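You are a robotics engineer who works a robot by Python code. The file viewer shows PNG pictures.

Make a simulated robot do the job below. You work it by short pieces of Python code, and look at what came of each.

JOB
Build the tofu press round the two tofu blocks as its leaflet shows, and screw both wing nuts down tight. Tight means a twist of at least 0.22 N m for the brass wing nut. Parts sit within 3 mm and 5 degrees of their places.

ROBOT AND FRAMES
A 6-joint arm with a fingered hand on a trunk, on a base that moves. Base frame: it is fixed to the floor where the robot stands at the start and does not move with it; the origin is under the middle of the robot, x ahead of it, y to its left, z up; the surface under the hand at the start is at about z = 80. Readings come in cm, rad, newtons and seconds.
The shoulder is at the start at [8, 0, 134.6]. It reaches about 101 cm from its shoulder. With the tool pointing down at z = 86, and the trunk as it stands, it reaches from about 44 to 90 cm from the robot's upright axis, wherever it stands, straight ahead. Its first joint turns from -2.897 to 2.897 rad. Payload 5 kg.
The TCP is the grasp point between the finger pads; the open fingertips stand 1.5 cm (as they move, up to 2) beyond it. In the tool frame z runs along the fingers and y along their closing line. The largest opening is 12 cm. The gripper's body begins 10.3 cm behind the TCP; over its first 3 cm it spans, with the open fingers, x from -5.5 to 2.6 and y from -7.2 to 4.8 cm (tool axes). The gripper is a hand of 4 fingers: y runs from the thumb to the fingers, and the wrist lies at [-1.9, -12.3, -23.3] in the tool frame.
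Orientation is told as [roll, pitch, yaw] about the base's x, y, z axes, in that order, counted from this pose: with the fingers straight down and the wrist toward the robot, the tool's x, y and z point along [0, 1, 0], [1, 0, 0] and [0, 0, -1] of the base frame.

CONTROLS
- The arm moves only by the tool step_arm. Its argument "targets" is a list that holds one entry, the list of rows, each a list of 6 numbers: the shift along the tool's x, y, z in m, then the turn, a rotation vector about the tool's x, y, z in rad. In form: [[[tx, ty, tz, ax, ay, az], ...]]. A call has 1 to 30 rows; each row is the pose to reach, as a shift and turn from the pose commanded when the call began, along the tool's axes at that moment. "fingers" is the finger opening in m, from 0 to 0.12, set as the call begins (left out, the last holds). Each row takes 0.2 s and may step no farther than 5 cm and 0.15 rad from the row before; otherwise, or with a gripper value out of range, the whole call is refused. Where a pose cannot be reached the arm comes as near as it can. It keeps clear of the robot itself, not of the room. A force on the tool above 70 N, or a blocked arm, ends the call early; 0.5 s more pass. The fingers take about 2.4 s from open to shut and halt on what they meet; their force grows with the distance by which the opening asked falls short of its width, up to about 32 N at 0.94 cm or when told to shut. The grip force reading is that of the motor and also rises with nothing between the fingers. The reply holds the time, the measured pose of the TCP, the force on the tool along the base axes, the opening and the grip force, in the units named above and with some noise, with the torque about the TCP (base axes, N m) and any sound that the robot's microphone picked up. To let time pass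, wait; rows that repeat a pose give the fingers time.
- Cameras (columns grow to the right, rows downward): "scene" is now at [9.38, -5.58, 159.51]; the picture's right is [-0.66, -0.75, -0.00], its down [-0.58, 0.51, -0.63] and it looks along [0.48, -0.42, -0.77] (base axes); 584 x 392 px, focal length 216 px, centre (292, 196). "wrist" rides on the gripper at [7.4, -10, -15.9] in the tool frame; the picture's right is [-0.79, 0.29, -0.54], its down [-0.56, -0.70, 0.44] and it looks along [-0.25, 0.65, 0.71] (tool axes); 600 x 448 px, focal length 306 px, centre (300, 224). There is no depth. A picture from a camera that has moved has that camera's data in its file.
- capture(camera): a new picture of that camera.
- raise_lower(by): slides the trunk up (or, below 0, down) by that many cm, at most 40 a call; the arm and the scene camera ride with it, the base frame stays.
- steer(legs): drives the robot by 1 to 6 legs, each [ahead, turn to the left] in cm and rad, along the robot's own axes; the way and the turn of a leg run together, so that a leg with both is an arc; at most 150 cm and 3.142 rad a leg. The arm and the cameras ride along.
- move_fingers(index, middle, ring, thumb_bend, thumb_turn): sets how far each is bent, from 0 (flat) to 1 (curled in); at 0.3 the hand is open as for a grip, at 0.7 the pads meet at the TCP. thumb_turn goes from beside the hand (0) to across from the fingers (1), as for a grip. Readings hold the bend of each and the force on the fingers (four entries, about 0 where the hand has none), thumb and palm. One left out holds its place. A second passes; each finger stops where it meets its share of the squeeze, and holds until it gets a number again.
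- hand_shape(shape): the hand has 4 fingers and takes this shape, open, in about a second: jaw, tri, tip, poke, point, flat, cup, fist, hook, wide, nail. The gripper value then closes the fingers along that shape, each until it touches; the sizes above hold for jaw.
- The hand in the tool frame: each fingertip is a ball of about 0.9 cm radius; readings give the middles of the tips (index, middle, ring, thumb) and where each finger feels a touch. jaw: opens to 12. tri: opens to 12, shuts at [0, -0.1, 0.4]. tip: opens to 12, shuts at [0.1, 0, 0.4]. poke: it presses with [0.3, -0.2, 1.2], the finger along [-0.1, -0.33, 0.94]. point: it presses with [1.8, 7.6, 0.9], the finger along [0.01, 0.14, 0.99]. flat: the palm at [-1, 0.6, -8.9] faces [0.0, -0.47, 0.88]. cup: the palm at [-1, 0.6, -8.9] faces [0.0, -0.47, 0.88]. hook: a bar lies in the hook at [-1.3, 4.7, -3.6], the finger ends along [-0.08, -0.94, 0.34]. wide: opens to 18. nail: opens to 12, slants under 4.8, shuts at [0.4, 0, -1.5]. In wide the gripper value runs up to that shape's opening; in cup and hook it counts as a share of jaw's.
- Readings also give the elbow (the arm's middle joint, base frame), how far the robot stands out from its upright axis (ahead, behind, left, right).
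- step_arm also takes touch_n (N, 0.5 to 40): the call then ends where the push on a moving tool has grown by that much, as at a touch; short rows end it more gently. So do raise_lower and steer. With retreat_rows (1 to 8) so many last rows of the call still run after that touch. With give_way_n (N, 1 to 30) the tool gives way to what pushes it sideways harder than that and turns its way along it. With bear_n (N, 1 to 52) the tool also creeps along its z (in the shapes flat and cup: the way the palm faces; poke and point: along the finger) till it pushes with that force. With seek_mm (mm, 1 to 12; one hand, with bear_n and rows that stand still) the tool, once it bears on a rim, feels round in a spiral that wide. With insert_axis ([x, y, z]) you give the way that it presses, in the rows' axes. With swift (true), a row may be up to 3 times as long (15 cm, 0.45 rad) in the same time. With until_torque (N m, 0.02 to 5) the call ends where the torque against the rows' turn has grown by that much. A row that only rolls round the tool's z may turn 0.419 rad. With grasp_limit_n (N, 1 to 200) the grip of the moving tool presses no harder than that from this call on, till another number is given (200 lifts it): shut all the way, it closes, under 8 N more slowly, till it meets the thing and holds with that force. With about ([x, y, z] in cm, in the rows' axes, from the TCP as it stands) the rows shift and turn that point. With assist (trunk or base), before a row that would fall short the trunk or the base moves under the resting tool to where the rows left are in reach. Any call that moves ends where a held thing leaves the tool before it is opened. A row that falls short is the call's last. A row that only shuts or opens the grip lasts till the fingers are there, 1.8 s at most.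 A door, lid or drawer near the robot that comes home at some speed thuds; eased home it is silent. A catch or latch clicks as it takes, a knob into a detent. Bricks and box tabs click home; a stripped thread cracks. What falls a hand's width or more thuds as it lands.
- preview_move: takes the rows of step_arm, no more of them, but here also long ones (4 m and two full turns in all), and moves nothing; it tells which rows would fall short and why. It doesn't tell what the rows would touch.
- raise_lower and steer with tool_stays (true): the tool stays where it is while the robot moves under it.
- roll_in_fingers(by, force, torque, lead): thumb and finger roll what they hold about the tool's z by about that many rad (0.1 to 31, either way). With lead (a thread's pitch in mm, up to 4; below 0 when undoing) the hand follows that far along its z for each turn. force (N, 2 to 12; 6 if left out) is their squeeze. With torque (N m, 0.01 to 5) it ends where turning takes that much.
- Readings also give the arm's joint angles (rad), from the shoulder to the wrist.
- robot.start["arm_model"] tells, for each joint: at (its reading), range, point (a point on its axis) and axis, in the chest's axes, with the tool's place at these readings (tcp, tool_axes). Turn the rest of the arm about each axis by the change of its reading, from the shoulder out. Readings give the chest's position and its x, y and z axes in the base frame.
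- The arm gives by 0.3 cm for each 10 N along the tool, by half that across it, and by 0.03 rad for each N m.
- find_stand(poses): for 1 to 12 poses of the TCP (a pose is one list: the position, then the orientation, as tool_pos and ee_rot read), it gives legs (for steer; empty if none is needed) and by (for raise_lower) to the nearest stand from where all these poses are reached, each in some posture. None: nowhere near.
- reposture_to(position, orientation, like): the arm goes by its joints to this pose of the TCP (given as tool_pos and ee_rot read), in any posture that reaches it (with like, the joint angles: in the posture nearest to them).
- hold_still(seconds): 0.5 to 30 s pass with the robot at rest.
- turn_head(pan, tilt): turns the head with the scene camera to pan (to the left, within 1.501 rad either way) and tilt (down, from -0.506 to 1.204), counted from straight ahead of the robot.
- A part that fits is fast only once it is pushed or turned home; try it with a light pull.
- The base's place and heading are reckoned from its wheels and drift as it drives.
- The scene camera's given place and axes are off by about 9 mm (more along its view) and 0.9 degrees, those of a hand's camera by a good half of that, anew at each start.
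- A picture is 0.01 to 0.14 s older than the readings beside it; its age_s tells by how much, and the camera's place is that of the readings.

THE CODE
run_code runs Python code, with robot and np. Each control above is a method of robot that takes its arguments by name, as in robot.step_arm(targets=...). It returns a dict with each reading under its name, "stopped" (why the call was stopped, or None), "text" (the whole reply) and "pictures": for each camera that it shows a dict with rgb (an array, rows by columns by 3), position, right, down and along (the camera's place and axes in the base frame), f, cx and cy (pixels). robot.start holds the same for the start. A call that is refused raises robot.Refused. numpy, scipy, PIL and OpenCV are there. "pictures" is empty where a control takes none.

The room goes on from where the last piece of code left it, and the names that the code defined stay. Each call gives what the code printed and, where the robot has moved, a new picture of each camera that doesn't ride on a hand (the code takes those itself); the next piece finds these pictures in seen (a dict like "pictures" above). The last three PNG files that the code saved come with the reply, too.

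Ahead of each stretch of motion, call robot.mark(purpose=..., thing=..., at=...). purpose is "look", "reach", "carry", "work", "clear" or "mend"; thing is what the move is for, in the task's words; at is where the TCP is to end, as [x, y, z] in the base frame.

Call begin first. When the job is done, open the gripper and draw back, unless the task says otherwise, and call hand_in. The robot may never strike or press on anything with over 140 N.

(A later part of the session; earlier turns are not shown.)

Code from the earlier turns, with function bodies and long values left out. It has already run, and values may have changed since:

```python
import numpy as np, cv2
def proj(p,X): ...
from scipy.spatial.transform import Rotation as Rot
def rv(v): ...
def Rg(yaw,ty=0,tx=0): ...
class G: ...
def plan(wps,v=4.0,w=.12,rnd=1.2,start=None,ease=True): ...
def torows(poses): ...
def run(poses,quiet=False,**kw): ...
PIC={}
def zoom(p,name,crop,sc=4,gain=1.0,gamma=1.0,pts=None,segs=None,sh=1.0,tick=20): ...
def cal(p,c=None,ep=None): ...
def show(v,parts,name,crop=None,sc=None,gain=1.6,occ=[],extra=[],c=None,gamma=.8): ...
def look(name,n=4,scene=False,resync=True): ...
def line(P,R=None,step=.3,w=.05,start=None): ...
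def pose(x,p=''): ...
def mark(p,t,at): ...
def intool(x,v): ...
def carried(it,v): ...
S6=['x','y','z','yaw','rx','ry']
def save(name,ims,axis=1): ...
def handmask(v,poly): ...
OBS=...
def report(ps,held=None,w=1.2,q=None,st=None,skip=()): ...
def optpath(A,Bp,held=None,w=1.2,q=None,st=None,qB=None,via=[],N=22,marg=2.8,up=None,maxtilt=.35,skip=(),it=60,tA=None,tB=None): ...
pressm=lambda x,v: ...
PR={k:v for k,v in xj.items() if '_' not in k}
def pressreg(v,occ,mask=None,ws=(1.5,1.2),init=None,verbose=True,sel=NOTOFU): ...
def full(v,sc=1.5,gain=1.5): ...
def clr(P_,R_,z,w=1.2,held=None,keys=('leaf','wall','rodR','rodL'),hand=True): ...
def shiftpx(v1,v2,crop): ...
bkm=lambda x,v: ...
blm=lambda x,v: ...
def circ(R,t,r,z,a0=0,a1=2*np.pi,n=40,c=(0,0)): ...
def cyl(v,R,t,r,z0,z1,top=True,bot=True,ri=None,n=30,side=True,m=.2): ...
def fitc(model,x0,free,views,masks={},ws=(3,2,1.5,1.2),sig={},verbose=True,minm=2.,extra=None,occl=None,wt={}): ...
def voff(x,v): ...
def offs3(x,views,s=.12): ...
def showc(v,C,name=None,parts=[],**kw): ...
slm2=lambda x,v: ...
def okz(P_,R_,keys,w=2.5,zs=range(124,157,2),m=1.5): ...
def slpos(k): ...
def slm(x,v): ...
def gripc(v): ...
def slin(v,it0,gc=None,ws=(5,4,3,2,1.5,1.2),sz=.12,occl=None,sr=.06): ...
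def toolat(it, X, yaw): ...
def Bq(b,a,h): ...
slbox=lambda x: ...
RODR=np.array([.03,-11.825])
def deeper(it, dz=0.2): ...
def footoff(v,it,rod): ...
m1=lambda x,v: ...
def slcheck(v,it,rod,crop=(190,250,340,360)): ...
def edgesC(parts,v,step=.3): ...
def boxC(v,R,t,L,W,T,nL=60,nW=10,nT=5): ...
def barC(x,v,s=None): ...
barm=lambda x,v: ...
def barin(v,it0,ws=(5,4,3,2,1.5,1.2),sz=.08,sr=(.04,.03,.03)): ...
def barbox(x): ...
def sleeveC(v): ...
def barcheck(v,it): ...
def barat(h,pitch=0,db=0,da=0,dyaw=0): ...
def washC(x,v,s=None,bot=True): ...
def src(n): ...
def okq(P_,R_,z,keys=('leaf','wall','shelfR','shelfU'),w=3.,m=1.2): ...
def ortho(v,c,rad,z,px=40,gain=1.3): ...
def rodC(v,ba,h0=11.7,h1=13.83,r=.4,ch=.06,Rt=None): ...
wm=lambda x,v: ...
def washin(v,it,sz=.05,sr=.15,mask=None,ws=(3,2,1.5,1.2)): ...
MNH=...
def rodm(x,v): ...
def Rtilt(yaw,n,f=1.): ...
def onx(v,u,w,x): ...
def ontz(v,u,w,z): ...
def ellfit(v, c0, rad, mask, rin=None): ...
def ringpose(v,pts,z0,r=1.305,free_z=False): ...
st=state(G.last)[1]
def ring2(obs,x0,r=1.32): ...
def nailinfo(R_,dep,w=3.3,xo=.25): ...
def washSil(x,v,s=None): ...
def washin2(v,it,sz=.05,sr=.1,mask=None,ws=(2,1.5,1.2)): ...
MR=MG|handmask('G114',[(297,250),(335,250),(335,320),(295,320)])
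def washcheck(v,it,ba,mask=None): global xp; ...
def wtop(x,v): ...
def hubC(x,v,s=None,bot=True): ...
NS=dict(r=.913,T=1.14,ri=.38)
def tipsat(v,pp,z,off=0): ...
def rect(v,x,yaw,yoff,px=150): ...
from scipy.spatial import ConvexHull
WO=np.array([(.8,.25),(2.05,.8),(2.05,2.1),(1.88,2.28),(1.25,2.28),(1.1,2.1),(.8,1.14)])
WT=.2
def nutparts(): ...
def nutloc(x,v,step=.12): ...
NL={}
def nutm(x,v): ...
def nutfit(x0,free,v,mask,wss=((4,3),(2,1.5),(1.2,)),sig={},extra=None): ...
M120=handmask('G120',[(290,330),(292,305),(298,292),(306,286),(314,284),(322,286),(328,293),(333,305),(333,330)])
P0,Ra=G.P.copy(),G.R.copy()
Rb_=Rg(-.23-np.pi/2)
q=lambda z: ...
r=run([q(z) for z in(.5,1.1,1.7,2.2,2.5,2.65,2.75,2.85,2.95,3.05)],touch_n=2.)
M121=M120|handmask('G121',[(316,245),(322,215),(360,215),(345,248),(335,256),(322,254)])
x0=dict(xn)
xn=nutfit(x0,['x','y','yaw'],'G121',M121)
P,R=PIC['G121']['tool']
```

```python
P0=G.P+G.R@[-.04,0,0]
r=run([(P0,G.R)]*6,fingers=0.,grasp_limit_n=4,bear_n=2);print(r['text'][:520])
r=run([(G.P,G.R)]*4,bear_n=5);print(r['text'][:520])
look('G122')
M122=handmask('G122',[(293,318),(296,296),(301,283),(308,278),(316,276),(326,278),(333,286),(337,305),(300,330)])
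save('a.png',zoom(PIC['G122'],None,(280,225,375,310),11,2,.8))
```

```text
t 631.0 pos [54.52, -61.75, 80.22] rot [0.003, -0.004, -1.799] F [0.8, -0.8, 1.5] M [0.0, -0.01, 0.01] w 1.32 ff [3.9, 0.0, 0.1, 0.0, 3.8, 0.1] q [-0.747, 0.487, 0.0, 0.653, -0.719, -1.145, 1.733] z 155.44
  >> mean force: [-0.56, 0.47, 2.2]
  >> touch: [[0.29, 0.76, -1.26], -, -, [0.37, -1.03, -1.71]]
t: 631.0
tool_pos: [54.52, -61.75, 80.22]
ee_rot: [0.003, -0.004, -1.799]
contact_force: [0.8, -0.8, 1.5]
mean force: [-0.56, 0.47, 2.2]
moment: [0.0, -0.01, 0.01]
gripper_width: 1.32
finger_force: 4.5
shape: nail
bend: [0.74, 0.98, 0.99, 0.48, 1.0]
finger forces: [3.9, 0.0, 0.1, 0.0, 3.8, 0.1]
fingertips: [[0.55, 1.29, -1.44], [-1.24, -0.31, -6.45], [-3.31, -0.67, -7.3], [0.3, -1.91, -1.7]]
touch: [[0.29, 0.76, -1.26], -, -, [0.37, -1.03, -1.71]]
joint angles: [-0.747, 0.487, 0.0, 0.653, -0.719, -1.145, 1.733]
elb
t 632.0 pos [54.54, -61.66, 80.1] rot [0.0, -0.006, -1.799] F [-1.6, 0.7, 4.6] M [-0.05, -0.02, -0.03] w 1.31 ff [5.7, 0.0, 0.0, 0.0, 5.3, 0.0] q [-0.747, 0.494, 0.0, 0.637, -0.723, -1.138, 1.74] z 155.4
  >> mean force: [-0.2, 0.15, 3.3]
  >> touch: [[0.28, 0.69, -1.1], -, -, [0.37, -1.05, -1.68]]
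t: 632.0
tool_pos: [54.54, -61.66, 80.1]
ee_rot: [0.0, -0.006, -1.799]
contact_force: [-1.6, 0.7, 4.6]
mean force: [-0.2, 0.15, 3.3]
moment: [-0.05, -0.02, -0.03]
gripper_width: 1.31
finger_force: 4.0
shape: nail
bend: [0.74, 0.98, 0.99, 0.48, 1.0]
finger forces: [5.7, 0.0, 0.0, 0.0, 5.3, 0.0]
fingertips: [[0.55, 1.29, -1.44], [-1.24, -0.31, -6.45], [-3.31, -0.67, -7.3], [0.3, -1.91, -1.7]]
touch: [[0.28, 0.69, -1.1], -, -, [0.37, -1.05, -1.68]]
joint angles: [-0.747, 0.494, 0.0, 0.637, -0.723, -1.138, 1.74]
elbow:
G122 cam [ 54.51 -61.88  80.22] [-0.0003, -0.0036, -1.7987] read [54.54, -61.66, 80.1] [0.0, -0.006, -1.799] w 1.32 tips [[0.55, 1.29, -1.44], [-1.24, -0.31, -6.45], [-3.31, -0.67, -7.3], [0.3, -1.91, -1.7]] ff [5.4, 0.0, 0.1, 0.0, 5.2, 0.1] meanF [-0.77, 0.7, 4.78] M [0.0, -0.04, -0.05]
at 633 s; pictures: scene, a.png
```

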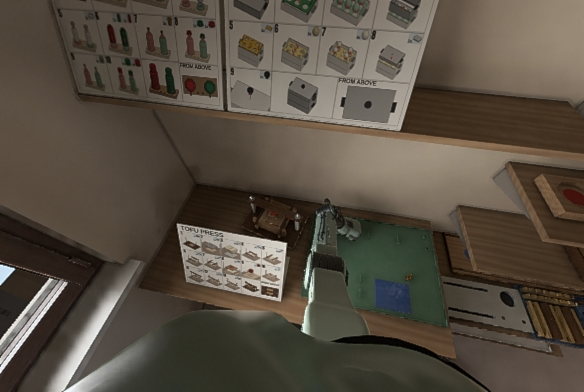

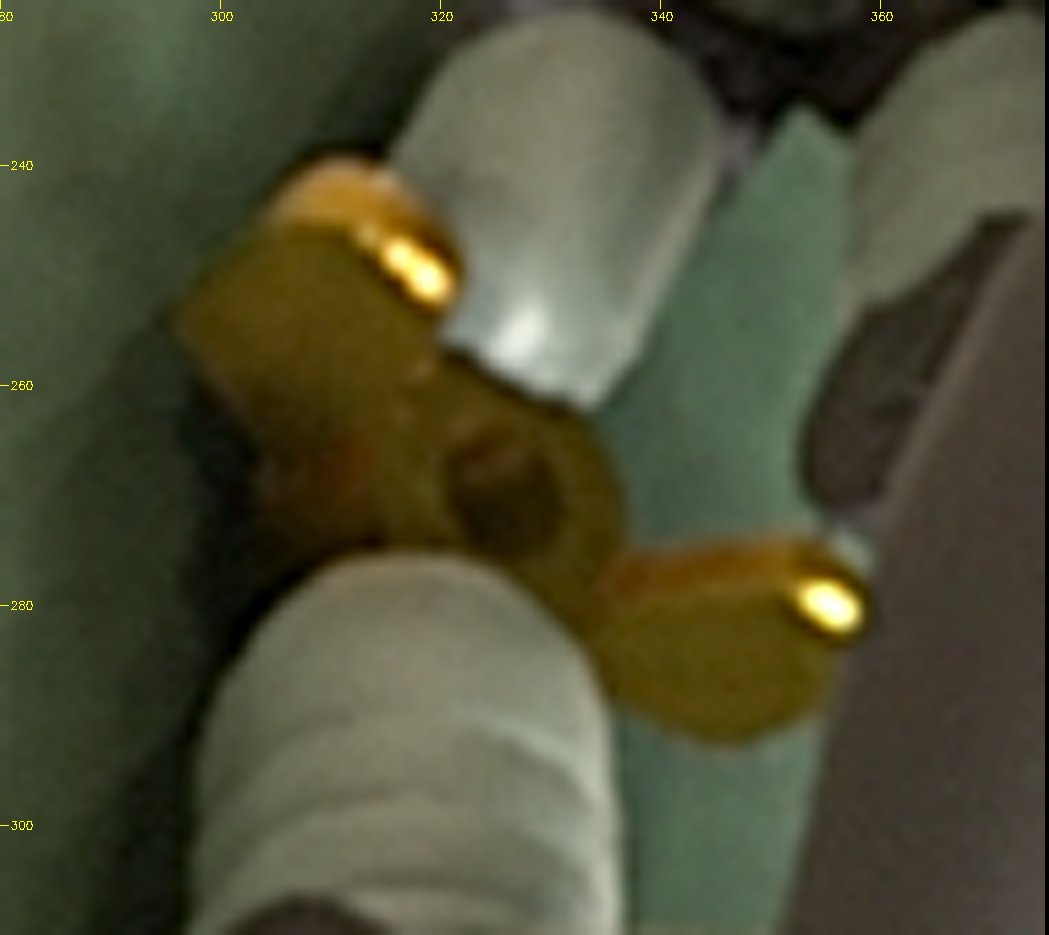

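```python
MNUT=handmask('G122',[(293,318),(296,296),(300,283),(308,275),(317,273),(326,277),(333,284),(337,294),(338,330),(300,330)])|handmask('G122',[(316,238),(322,222),(345,222),(347,240),(337,262),(330,261),(321,255),(323,248)])|handmask('G122',[(352,268),(360,240),(380,240),(380,300),(354,300),(357,285),(360,276)])
x0=dict(xn);xn=nutfit(x0,['x','y','yaw'],'G122',MNUT);it=intool(xn,'G122');print(it[1],Rot.from_matrix(it[0]@np.diag([1.,-1,-1])).as_rotvec())
mark('carry','wing nut',G.P+[0,0,4])
r=run([(G.P,G.R)]*2+line(G.P+[0,0,4],None,step=.8),grasp_limit_n=10,fingers=0.);print(r['text'][:520])
look('G123')
def nutin(v,it,sz=.06,sr=.06,mask=None,wss=((3,2),(1.5,1.2))):
    x0=carried(it,v);x=nutfit(x0,S6,v,MNUT if mask is None else mask,wss=wss,sig=dict(x=.3,y=.3,z=sz,yaw=.15,rx=sr,ry=sr))
    i2=intool(x,v);print('in hand t',i2[1],'axis',(i2[0][:,2]*10).round(2)/10,'wing',i2[0][:,0]);return x,i2
x,itN=nutin('G123',it)
save('a.png',showc('G123',nutm(x,'G123'),sc=12,gain=2))
```

```text
x=54.808(0.045) y=-61.692(0.041) yaw=-0.298(0.033) {'G122': (66, 0.24)}
[ 0.24 -0.25 -0.65] [0.   0.   0.07]
t 634.4 pos [54.59, -61.71, 83.88] rot [0.0, -0.005, -1.799] F [-0.6, 0.0, -0.8] M [0.0, 0.0, -0.01] w 1.08 ff [4.1, 0.0, 0.0, 0.0, 4.2, 0.0] q [-0.747, 0.414, 0.0, 0.895, -0.677, -1.274, 1.616] z 155.44
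  >> touch: [[0.37, 0.6, -1.39], -, -, [0.54, -1.06, -1.61]]
t: 634.4
tool_pos: [54.59, -61.71, 83.88]
ee_rot: [0.0, -0.005, -1.799]
contact_force: [-0.6, 0.0, -0.8]
moment: [0.0, 0.0, -0.01]
gripper_width: 1.08
finger_force: 4.9
shape: nail
bend: [0.74, 0.99, 1.0, 0.48, 1.0]
finger forces: [4.1, 0.0, 0.0, 0.0, 4.2, 0.0]
fingertips: [[0.53, 1.3, -1.34], [-1.25, -0.28, -6.77], [-3.36, -0.56, -7.61], [0.42, -1.81, -1.69]]
touch: [[0.37, 0.6, -1.39], -, -, [0.54, -1.06, -1.61]]
joint angles: [-0.747, 0.414, 0.0, 0.895, -0.677, -1.274, 1.616]
elbow: [25.83, -37.25, 119.78]
joint
G123 cam [ 54.53 -61.94  83.94] [-0.001, -0.0036, -1.7999] read [54.59, -61.71, 83.88] [0.0, -0.005, -1.799] w 1.08 tips [[0.53, 1.3, -1.34], [-1.25, -0.28, -6.77], [-3.36, -0.56, -7.61], [0.42, -1.81, -1.69]] ff [4.1, 0.0, 0.1, 0.0, 4.2, 0.1] meanF [0.38, 0.04, -0.39] M [0.0, 0.01, 0.03]
x=54.988(0.064) y=-61.662(0.066) z=84.579(0.058) yaw=-0.417(0.028) rx=0.000(0.041) ry=-0.012(0.029) {'G123': (78, 0.23)}
in hand t [ 0.38 -0.37 -0.64] axis [-0.01  0.   -1.  ] wing [ 0.98  0.19 -0.01]
at 635 s; pictures: scene, a.png
```

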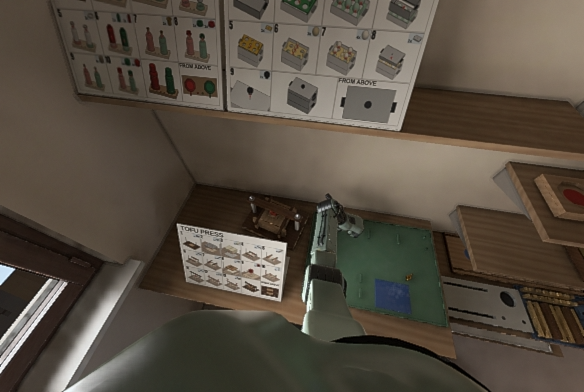

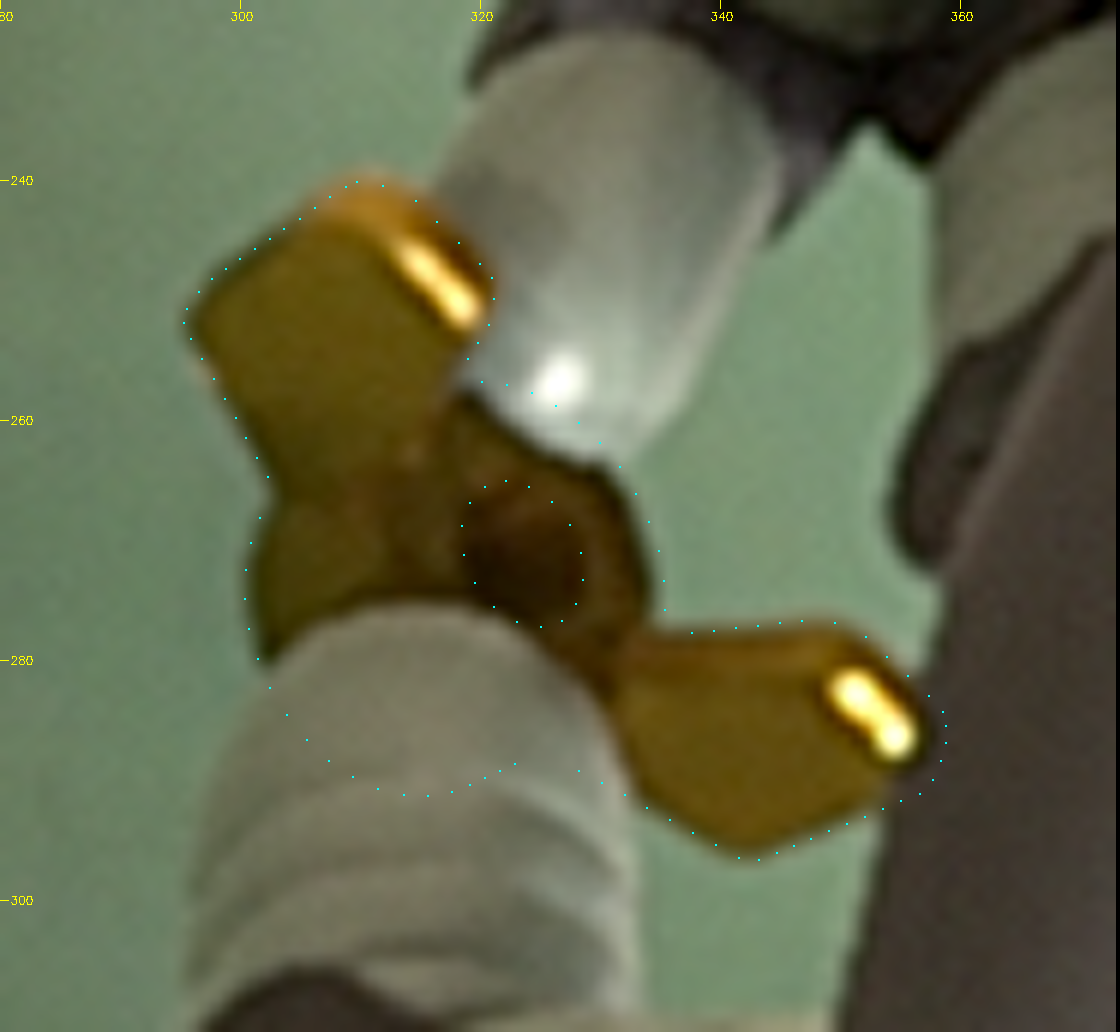

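```python
itN=(itN[0],np.array([.35,-.32,-.58]));del OBS['nut1']
G.reg=pose(PR)
for yaw in np.arange(1.6,-2.8,-.4): print(round(yaw,1),clr(*toolat(itN,Bq(*RODR,13.5),yaw),st[3],2.,keys=('leaf','wall','shelfU')))
HB=toolat(itN,Bq(*RODR,13.78+2.8),1.2)
ps=optpath((G.P,G.R),HB,None,2.,N=22,marg=3.,via=[(np.array([55,-50,95.]),Rg(-.3))],skip=('desk',),up=np.array([0,0,-1.]),maxtilt=.12)
path=plan(ps[1:],v=3.,w=.125,rnd=1.2)
ok=report(path,None,2.);print(ok);print(np.round([p[0] for p in path],1))
pv=robot.preview_move(targets=[torows(path)])['text'];print(pv[:200])
```

```text
1.6 ([12.1, 5.5, 15.1], 26.3, array([-0.78,  0.58,  0.  ,  0.97,  0.61, -1.77, -1.9 ]))
1.2 ([11.4, 10.1, 16.7], 23.3, array([-0.75,  0.44,  0.  ,  1.21,  0.65, -1.63, -1.54]))
0.8 ([8.7, 11.5, 16.7], 19.7, array([-0.75,  0.31,  0.  ,  1.41,  0.59, -1.45, -1.17]))
0.4 ([5.4, 11.3, 16.7], 16.2, array([-0.79,  0.2 ,  0.  ,  1.57,  0.43, -1.27, -0.76]))
0.0 ([5.3, 11.9, 16.7], 13.6, array([-0.88,  0.12,  0.  ,  1.66,  0.15, -1.15, -0.26]))
-0.4 ([6.3, 13.0, 16.7], 12.4, array([-0.99,  0.11,  0.  ,  1.68, -0.19, -1.17,  0.28]))
-0.8 ([5.5, 12.9, 16.7], 12.4, array([-1.1 ,  0.15,  0.  ,  1.63, -0.46, -1.32,  0.78]))
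-1.2 ([5.3, 13.4, 16.8], 13.2, array([-1.17,  0.24,  0.  ,  1.51, -0.61, -1.53,  1.2 ]))
-1.6 ([5.3, 12.3, 16.8], 14.6, array([-1.2 ,  0.36,  0.  ,  1.33, -0.65, -1.74,  1.57]))
-2.0 ([6.3, 8.1, 16.8], 16.6, array([-1.18,  0.5 ,  0.  ,  1.11, -0.59, -1.9 ,  1.94]))
-2.4 None
opt cost 39.9 pen 0.10
rows 27 mdq 0.15 q4min 0.91 |q6|max 1.70 {'desk': '1.4(row0,hand0)', 'rack': '1.6(row0,hand0)', 'rodR': '1.1(row26,hand0)', 'bar': '3.0(row26,hand6)'} qend [-0.75  0.44  0.    1.29  0.65 -1.7  -1.48]
True
[[ 54.6 -61.8  84.2]
 [ 54.9 -61.2  84.8]
 [ 55.4 -60.3  85.9]
 [ 55.9 -59.4  87. ]
 [ 56.3 -58.5  88.1]
 [ 56.7 -57.5  89.2]
 [ 57.1 -56.5  90.2]
 [ 57.5 -55.5  91.3]
 [ 57.9 -54.4  92.3]
 [ 58.2 -53.4  93.3]
 [ 58.6 -52.4  94.3]
 [ 58.9 -51.3  95.2]
 [ 59.2 -50.3  96.1]
 [ 59.5 -49.3  97. ]
 [ 59.7 -48.3  97.8]
 [ 60.  -47.3  98.5]
 [ 60.2 -46.2  99.1]
 [ 60.4 -45.3  99.7]
 [ 60.6 -44.3 100.1]
 [ 60.8 -43.3 100.4]
 [ 61.  -42.4 100.6]
 [ 61.1 -41.4 100.6]
 [ 61.2 -40.5 100.3]
 [ 61.3 -39.7  99.9]
 [ 61.4 -38.9  99.3]
 [ 61.5 -38.4  98.9]
 [ 61.5 -38.3  98.7]]
every row is in reach
fingertips at the last pose, as now bent (base frame): [[61.4, -36.6, 100.2], [62.3, -38.7, 105.6], [64.2, -39.8, 106.5], [60.3, -39.7, 100.4]]
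at 635 s; pictures: scene
```

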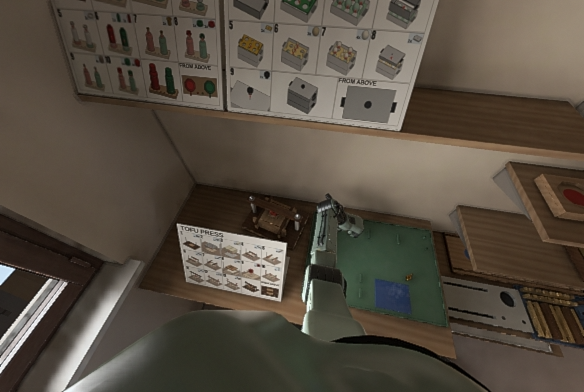

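```python
mark('carry','wing nut',toolat(itN,Bq(*RODR,13.7),1.2)[0])
r=run(path)
look('G124');save('a.png',full('G124',2));x,itN2=nutin('G124',itN)
save('b.png',showc('G124',nutm(x,'G124'),crop=(250,225,375,320),sc=10,gain=1.8))
```

```text
t 640.7 pos [61.53, -38.13, 98.87] rot [-0.018, -0.004, 1.198] F [-0.1, -1.5, -0.4] M [-0.02, 0.0, 0.01] w 1.13 ff [4.2, 0.0, 0.0, 0.0, 4.0, 0.1] q [-0.749, 0.433, 0.0, 1.312, 0.656, -1.695, -1.478] z 155.44
  >> touch: [[0.44, 0.56, -1.41], -, -, [0.52, -1.08, -1.58]]
G124 cam [ 61.49 -37.98  98.84] [-0.0172, -0.0027, 1.1967] read [61.52, -38.13, 98.87] [-0.018, -0.004, 1.196] w 1.12 tips [[0.5, 1.3, -1.51], [-1.07, -0.36, -6.73], [-3.36, -0.67, -7.57], [0.25, -1.95, -1.69]] ff [4.0, 0.1, 0.1, 0.0, 4.0, 0.0] meanF [-0.05, 0.58, 0.15] M [0.0, -0.03, -0.02]
x=61.066(0.081) y=-38.140(0.073) z=99.415(0.058) yaw=2.597(0.038) rx=0.008(0.048) ry=-0.009(0.036) {'G124': (65, 0.29)}
in hand t [ 0.32 -0.3  -0.58] axis [-0.03  0.01 -1.  ] wing [ 0.99  0.17 -0.03]
at 641 s; pictures: scene, a.png, b.png
```

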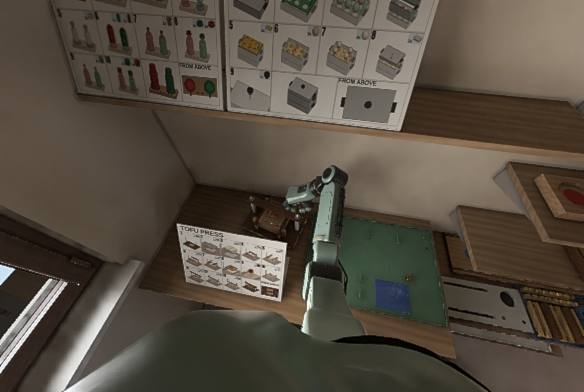

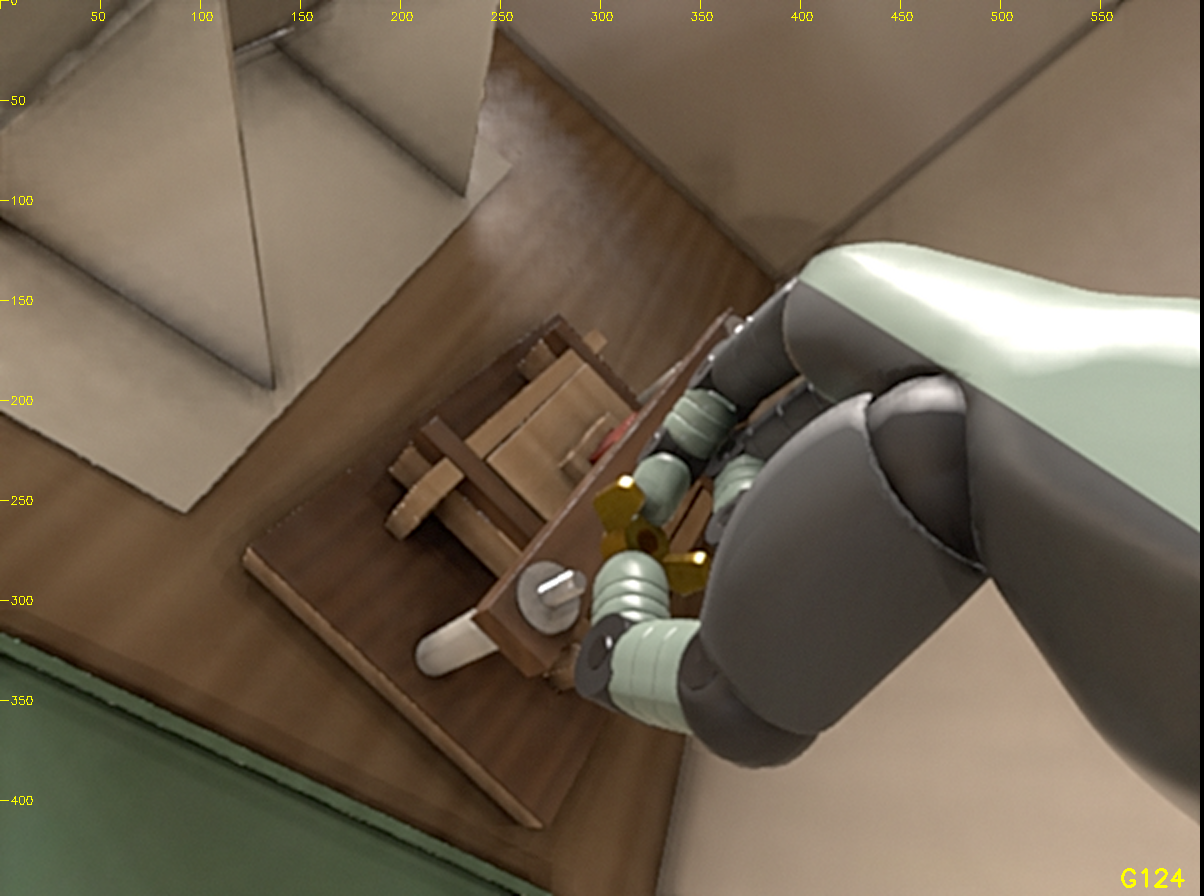

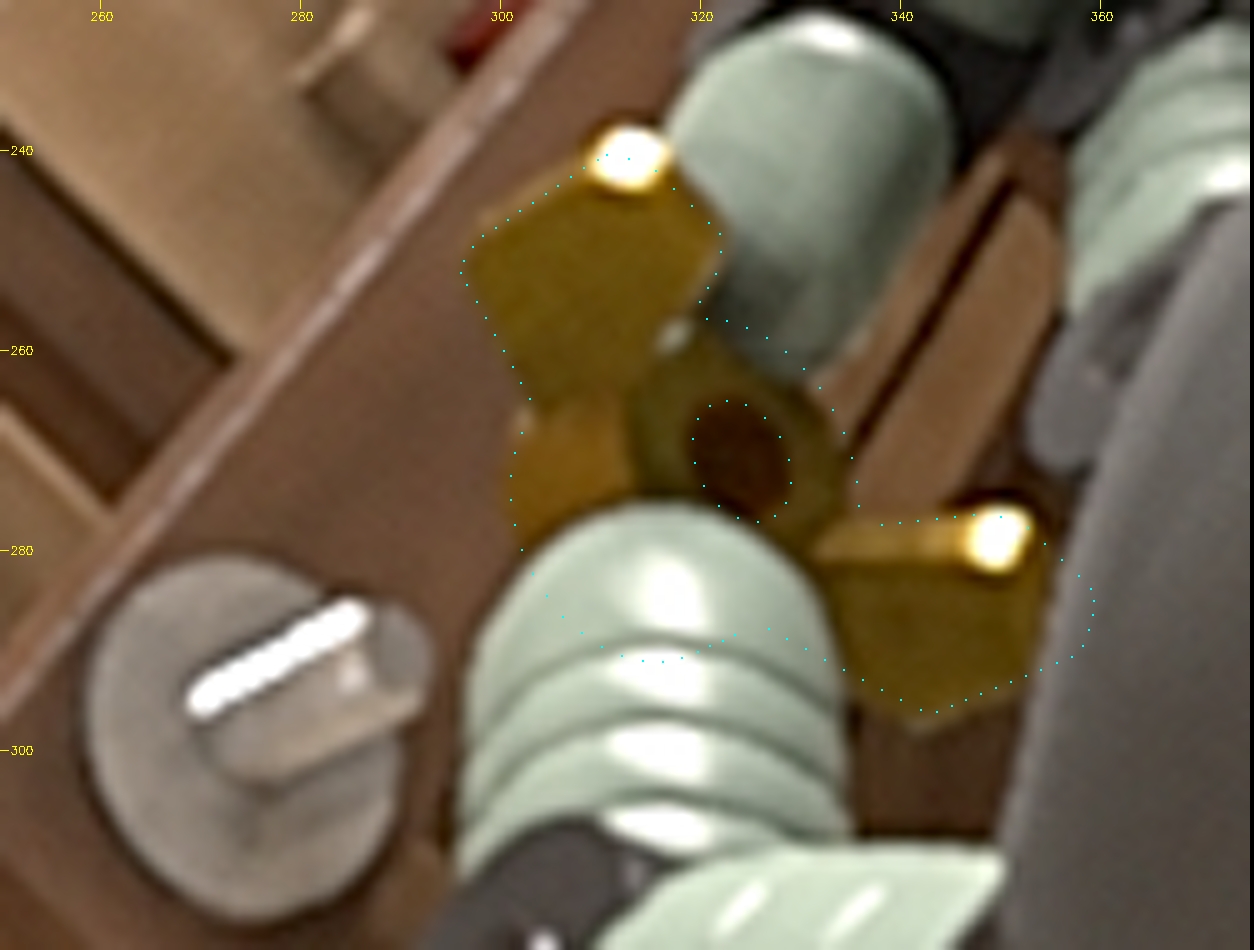

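```python
MNN=MNH|handmask('G124',[(292,232),(325,228),(362,270),(362,305),(292,305)])
itN=(itN2[0],np.array([.35,-.32,-.58]));Ra=rv([0,.015,0])@itN[0];print(Ra[:,2]);itN=(Ra if abs(Ra[0,2])<.025 else rv([0,-.015,0])@itN[0],itN[1]);print(itN[0][:,2])
xp=pressreg('G124',[],MNN);print(G.regoff)
T=Bq(*RODR,13.78)
xr=fitc(rodm,dict(x=T[0],y=T[1],z=T[2]),['x','y'],['G124'],{'G124':MR},ws=(2,1.5,1.2))
xw=fitc(lambda x,v:wm(x,v)[:32],dict(x=T[0],y=T[1],z=T[2]-2.35,yaw=0),['x','y'],['G124'],{'G124':MR|handmask('G124',[(270,290),(284,280),(298,285),(296,298),(280,304)])},ws=(3,2,1.5))
P,R=PIC['G124']['tool'];print('pred',T,'nut',P+R@itN[1],R@itN[0][:,2])
save('a.png',showc('G124',np.vstack([rodm(xr,'G124'),wm(xw,'G124')]),crop=(245,270,310,325),sc=14))
show('G124',pressm(xp,'G124'),'b.png',crop=(110,140,380,420),gain=1.6)
```

```text
[-0.04  0.01 -1.  ]
[-0.01  0.01 -1.  ]
G124_x=0.062(0.035) G124_y=0.248(0.029) G124_z=-0.035(0.050) G124_i=-0.000(0.002) G124_j=0.000(0.002) G124_k=0.001(0.001) {'G124': (1507, 0.4)}
[ 0.06  0.25 -0.03]
x=60.999(0.146) y=-38.192(0.086) {'G124': (24, 0.14)}
x=61.143(0.057) y=-38.167(0.057) {'G124': (21, 0.14)}
pred [ 61.1  -38.17  96.48] nut [ 61.03 -38.15  99.42] [-0.    0.01  1.  ]
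at 641 s; pictures: a.png, b.png
```

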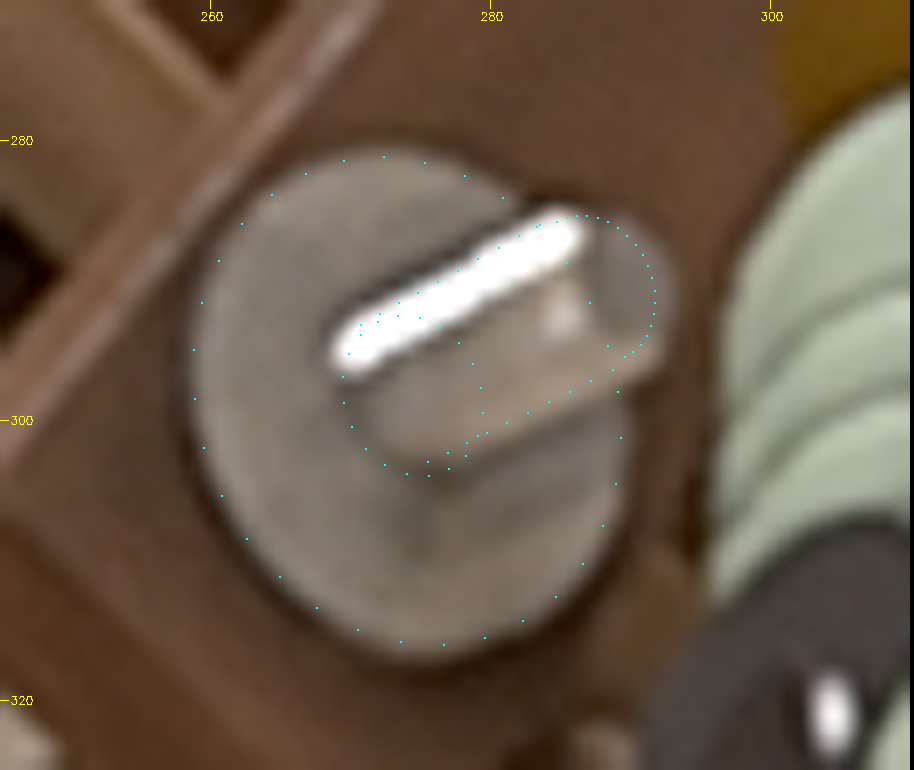

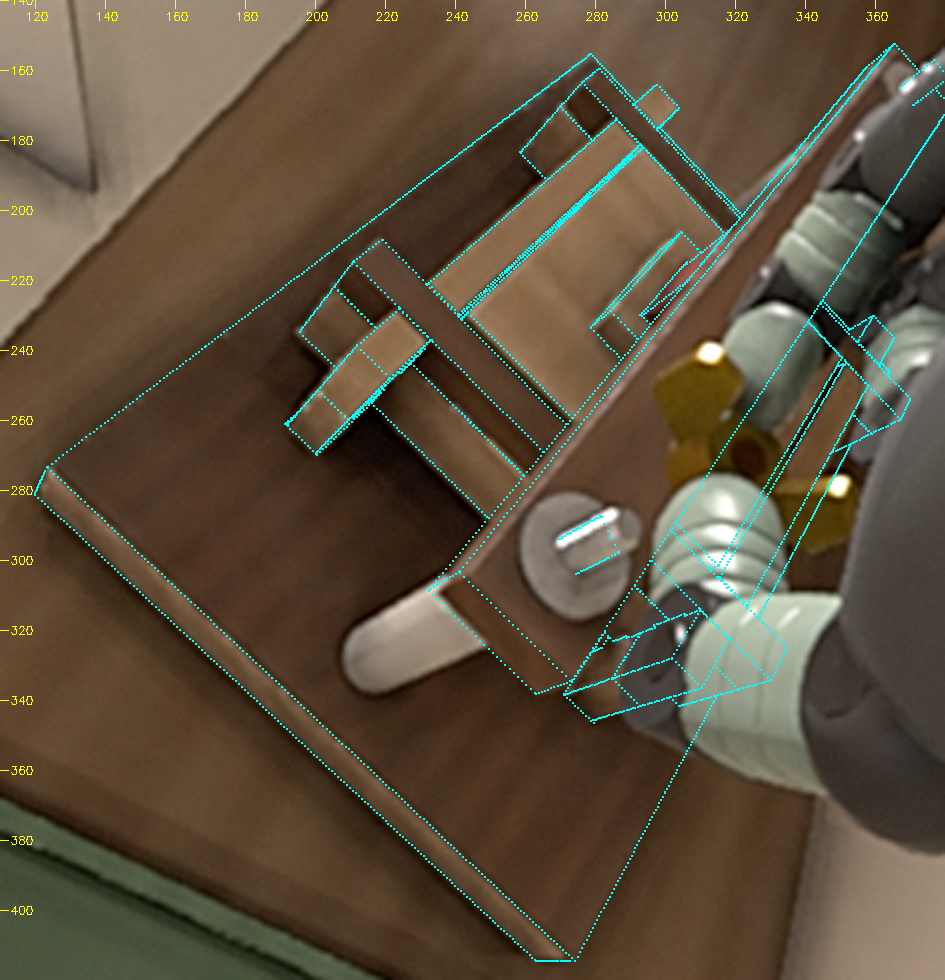

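```python
d=np.array([.07,0,0])
r=run(plan([(G.P+d+[0,0,-.8],G.R),(G.P+d+[0,0,-2.58],G.R)],v=.6,rnd=.8))
look('G125')
def nutcheck(v,it,ba,**kw):
    global xp
    x,i2=nutin(v,it,**kw);xp=pressreg(v,[],MNN)
    T=Bq(*ba,13.78);print('nut',pose(x)[1],pose(x)[0][:,2],'yaw %.3f'%x['yaw'],'rod(reg)',T,'diff',pose(x)[1]-T,'regoff',G.regoff)
    xr=dict(x=T[0],y=T[1],z=T[2])
    save('a.png',[showc(v,np.vstack([nutm(x,v),rodm(xr,v)]),crop=(270,228,365,312),sc=8,gain=2),zoom(PIC[v],None,(270,228,365,312),8,2,.8)]);return x,i2
x,it2=nutcheck('G125',itN,RODR,sz=.02,sr=.02)
```

```text
t 642.6 pos [61.39, -38.2, 96.17] rot [-0.017, -0.004, 1.196] F [-0.6, -0.8, -0.2] M [0.01, 0.02, -0.02] w 1.12 ff [4.0, 0.0, 0.0, 0.1, 4.1, 0.1] q [-0.75, 0.433, 0.0, 1.236, 0.651, -1.635, -1.522] z 155.44
  >> touch: [[0.36, 0.62, -1.47], -, -, [0.49, -1.14, -1.59]]
G125 cam [ 61.52 -38.15  96.35] [-0.0186, -0.0021, 1.1973] read [61.4, -38.21, 96.19] [-0.017, -0.004, 1.194] w 1.12 tips [[0.5, 1.3, -1.51], [-1.07, -0.36, -6.73], [-3.36, -0.67, -7.57], [0.25, -1.95, -1.69]] ff [4.1, 0.0, 0.1, 0.0, 4.1, 0.1] meanF [-0.07, 0.07, -0.32] M [-0.01, -0.03, 0.01]
x=61.106(0.054) y=-38.331(0.049) z=96.921(0.020) yaw=2.609(0.038) rx=0.006(0.019) ry=0.004(0.019) {'G125': (68, 0.38)}
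in hand t [ 0.31 -0.32 -0.58] axis [-0.01  0.01 -1.  ] wing [ 0.99  0.16 -0.01]
G125_x=0.063(0.035) G125_y=0.034(0.032) G125_z=-0.060(0.047) G125_i=0.002(0.002) G125_j=-0.000(0.002) G125_k=0.002(0.002) {'G125': (1387, 0.45)}
nut [ 61.11 -38.33  96.92] [-0.    0.01  1.  ] yaw 2.609 rod(reg) [ 61.1  -38.39  96.46] diff [0.   0.06 0.47] regoff [ 0.06  0.03 -0.06]
at 643 s; pictures: scene, a.png
```

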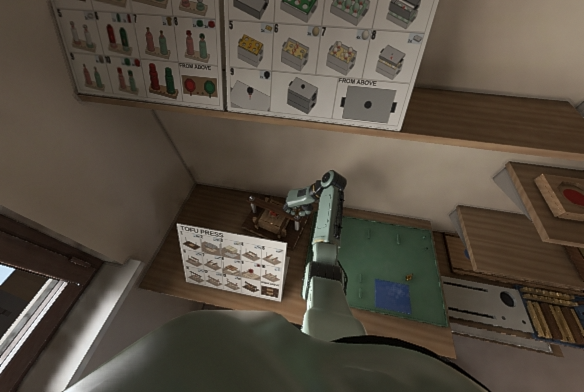

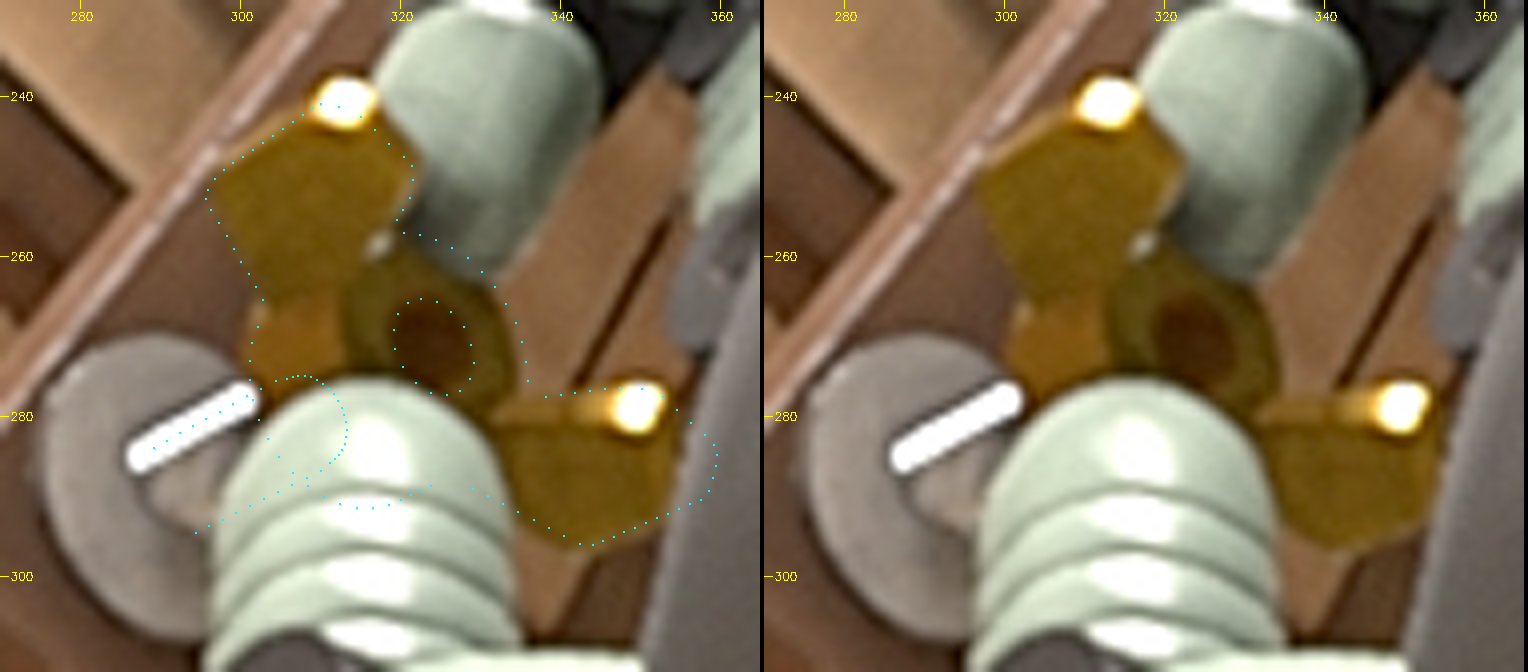

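```python
P0=G.P.copy();d=np.array([0,-.02,0])
zs=np.r_[-np.arange(.1,1.25,.1),-np.arange(1.4,2.65,.2)]
r=run([(P0+d+[0,0,z],G.R) for z in zs],touch_n=2.);print(r['text'][:700])
look('G126');x,it2=nutcheck('G126',itN,RODR,sz=.04,sr=.04)
```

```text
t 644.7 pos [61.48, -37.92, 96.03] rot [-0.017, -0.004, 1.194] F [0.2, -0.1, -0.7] M [0.01, 0.0, 0.02] w 1.15 ff [4.3, 0.1, 0.0, 0.0, 4.9, 0.1] q [-0.752, 0.433, 0.0, 1.227, 0.651, -1.627, -1.525] z 155.44
  >> touch: [[0.41, 0.59, -1.36], -, -, [0.57, -1.09, -1.6]]
  >> stopped in row 5: the force on the tool changed by as much as was asked; the commanded pose now lies on the row's line, as far along as the tool got
t: 644.7
tool_pos: [61.48, -37.92, 96.03]
ee_rot: [-0.017, -0.004, 1.194]
contact_force: [0.2, -0.1, -0.7]
moment: [0.01, 0.0, 0.02]
gripper_width: 1.15
finger_force: 4.9
shape: nail
bend: [0.74, 1.0, 1.0, 0.48, 1.0]
finger forces: [4.3, 0.1, 0.0, 0.0, 4.9, 0.1]
fingertips: [[0.56, 1.21, -1.48], [-1.07, -0.36, -6.73], [-3.36, -0.67, -7.57], [0.25, -1.95, -1.69]]
touch: [[0.41, 0.59, -1.36], -, -, [0.57, -1.09, -1.6]]
joint angles: [-0.752, 0.433, 0.0, 1.227, 0.651, -1.627, -1.525]
elbow: [26.64, -37.54, 120.31]
joints allow a turn about the tool's z of: [4.189, -1.222]
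trunk travel left (down, up): [-83.3, 0.7]
robot x, y, heading: [4.14, -22.88, -1.125]
stands out: [54.6, 29.6, 52.2, 33.8]

G126 cam [ 61.58 -38.01  96.09] [-0.0188, -0.0031, 1.1965] read [61.49, -37.92, 96.03] [-0.017, -0.004, 1.194] w 1.15 tips [[0.56, 1.21, -1.48], [-1.07, -0.36, -6.73], [-3.36, -0.67, -7.57], [0.25, -1.95, -1.69]] ff [4.3, 0.1, 0.0, 0.1, 4.9, 0.1] meanF [0.34, -0.52, 0.15] M [-0.03, -0.01, 0.01]
x=61.157(0.065) y=-38.176(0.062) z=96.663(0.039) yaw=2.612(0.039) rx=0.008(0.036) ry=-0.004(0.030) {'G126': (67, 0.25)}
in hand t [ 0.32 -0.31 -0.58] axis [-0.02  0.01 -1.  ] wing [ 0.99  0.15 -0.02]
G126_x=0.056(0.034) G126_y=0.157(0.031) G126_z=-0.010(0.048) G126_i=-0.000(0.002) G126_j=0.000(0.002) G126_k=0.001(0.002) {'G126': (1294, 0.42)}
nut [ 61.16 -38.18  96.66] [0.01 0.01 1.  ] yaw 2.612 rod(reg) [ 61.1  -38.26  96.51] diff [0.06 0.09 0.16] regoff [ 0.06  0.16 -0.01]
at 645 s; pictures: scene, a.png
```

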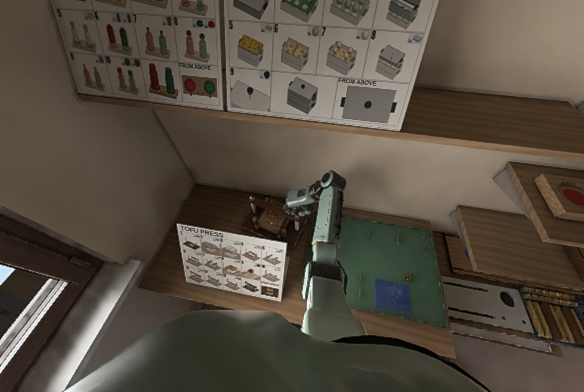

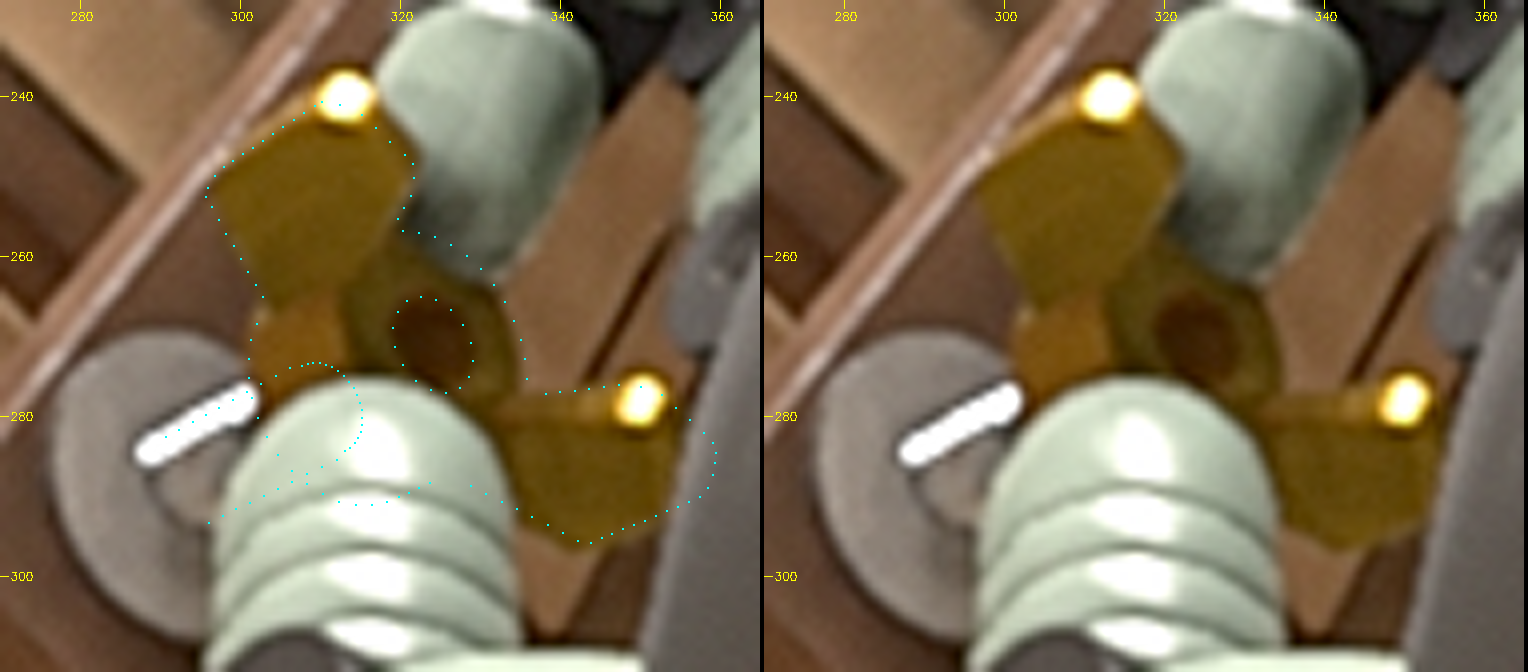

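```python
P0=G.P+[-.05,-.09,0]
mark('work','wing nut',P0)
r=run([(P0,G.R)]*8,bear_n=3);print(r['text'][:700])
look('G127');x,it2=nutcheck('G127',itN,RODR,sz=.04,sr=.04)
```

```text
t 647.1 pos [61.48, -38.17, 95.12] rot [-0.017, -0.006, 1.196] F [0.4, -0.1, -1.1] M [0.0, 0.01, 0.0] w 1.14 ff [4.3, 0.0, 0.0, 0.0, 4.6, 0.0] q [-0.749, 0.435, 0.0, 1.201, 0.651, -1.607, -1.543] z 155.44
  >> mean force: [-0.33, -0.25, -0.23]
  >> touch: [[0.35, 0.64, -1.41], -, -, [0.51, -1.13, -1.61]]
t: 647.1
tool_pos: [61.48, -38.17, 95.12]
ee_rot: [-0.017, -0.006, 1.196]
contact_force: [0.4, -0.1, -1.1]
mean force: [-0.33, -0.25, -0.23]
moment: [0.0, 0.01, 0.0]
gripper_width: 1.14
finger_force: 4.2
shape: nail
bend: [0.74, 1.0, 1.0, 0.48, 1.0]
finger forces: [4.3, 0.0, 0.0, 0.0, 4.6, 0.0]
fingertips: [[0.56, 1.21, -1.48], [-1.07, -0.36, -6.73], [-3.36, -0.67, -7.57], [0.25, -1.95, -1.69]]
touch: [[0.35, 0.64, -1.41], -, -, [0.51, -1.13, -1.61]]
joint angles: [-0.749, 0.435, 0.0, 1.201, 0.651, -1.607, -1.543]
elbow: [26.64, -37.54, 120.31]
joints allow a turn about the tool's z of: [4.014, -1.047]
trunk travel left (down, up): [-83.3, 0.7]
robot x, y, heading: [4.14, -22.88, -1.125]
sta
G127 cam [ 61.52 -38.1   95.05] [-0.0187, -0.0032, 1.1977] read [61.48, -38.17, 95.13] [-0.02, -0.004, 1.196] w 1.14 tips [[0.56, 1.21, -1.48], [-1.07, -0.36, -6.73], [-3.36, -0.67, -7.57], [0.25, -1.95, -1.69]] ff [4.3, 0.0, 0.0, 0.0, 4.6, 0.0] meanF [-0.51, -0.56, -0.42] M [-0.01, -0.01, 0.02]
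x=61.077(0.061) y=-38.283(0.061) z=95.623(0.039) yaw=2.574(0.040) rx=0.011(0.036) ry=0.005(0.032) {'G127': (71, 0.39)}
in hand t [ 0.34 -0.33 -0.58] axis [-0.02  0.01 -1.  ] wing [ 0.98  0.19 -0.01]
G127_x=0.019(0.032) G127_y=0.181(0.030) G127_z=-0.170(0.049) G127_i=-0.000(0.002) G127_j=-0.001(0.002) G127_k=0.000(0.002) {'G127': (1232, 0.4)}
nut [ 61.08 -38.28  95.62] [0.   0.01 1.  ] yaw 2.574 rod(reg) [ 61.06 -38.24  96.35] diff [ 0.02 -0.04 -0.72] regoff [ 0.02  0.18 -0.17]
at 648 s; pictures: scene, a.png
```

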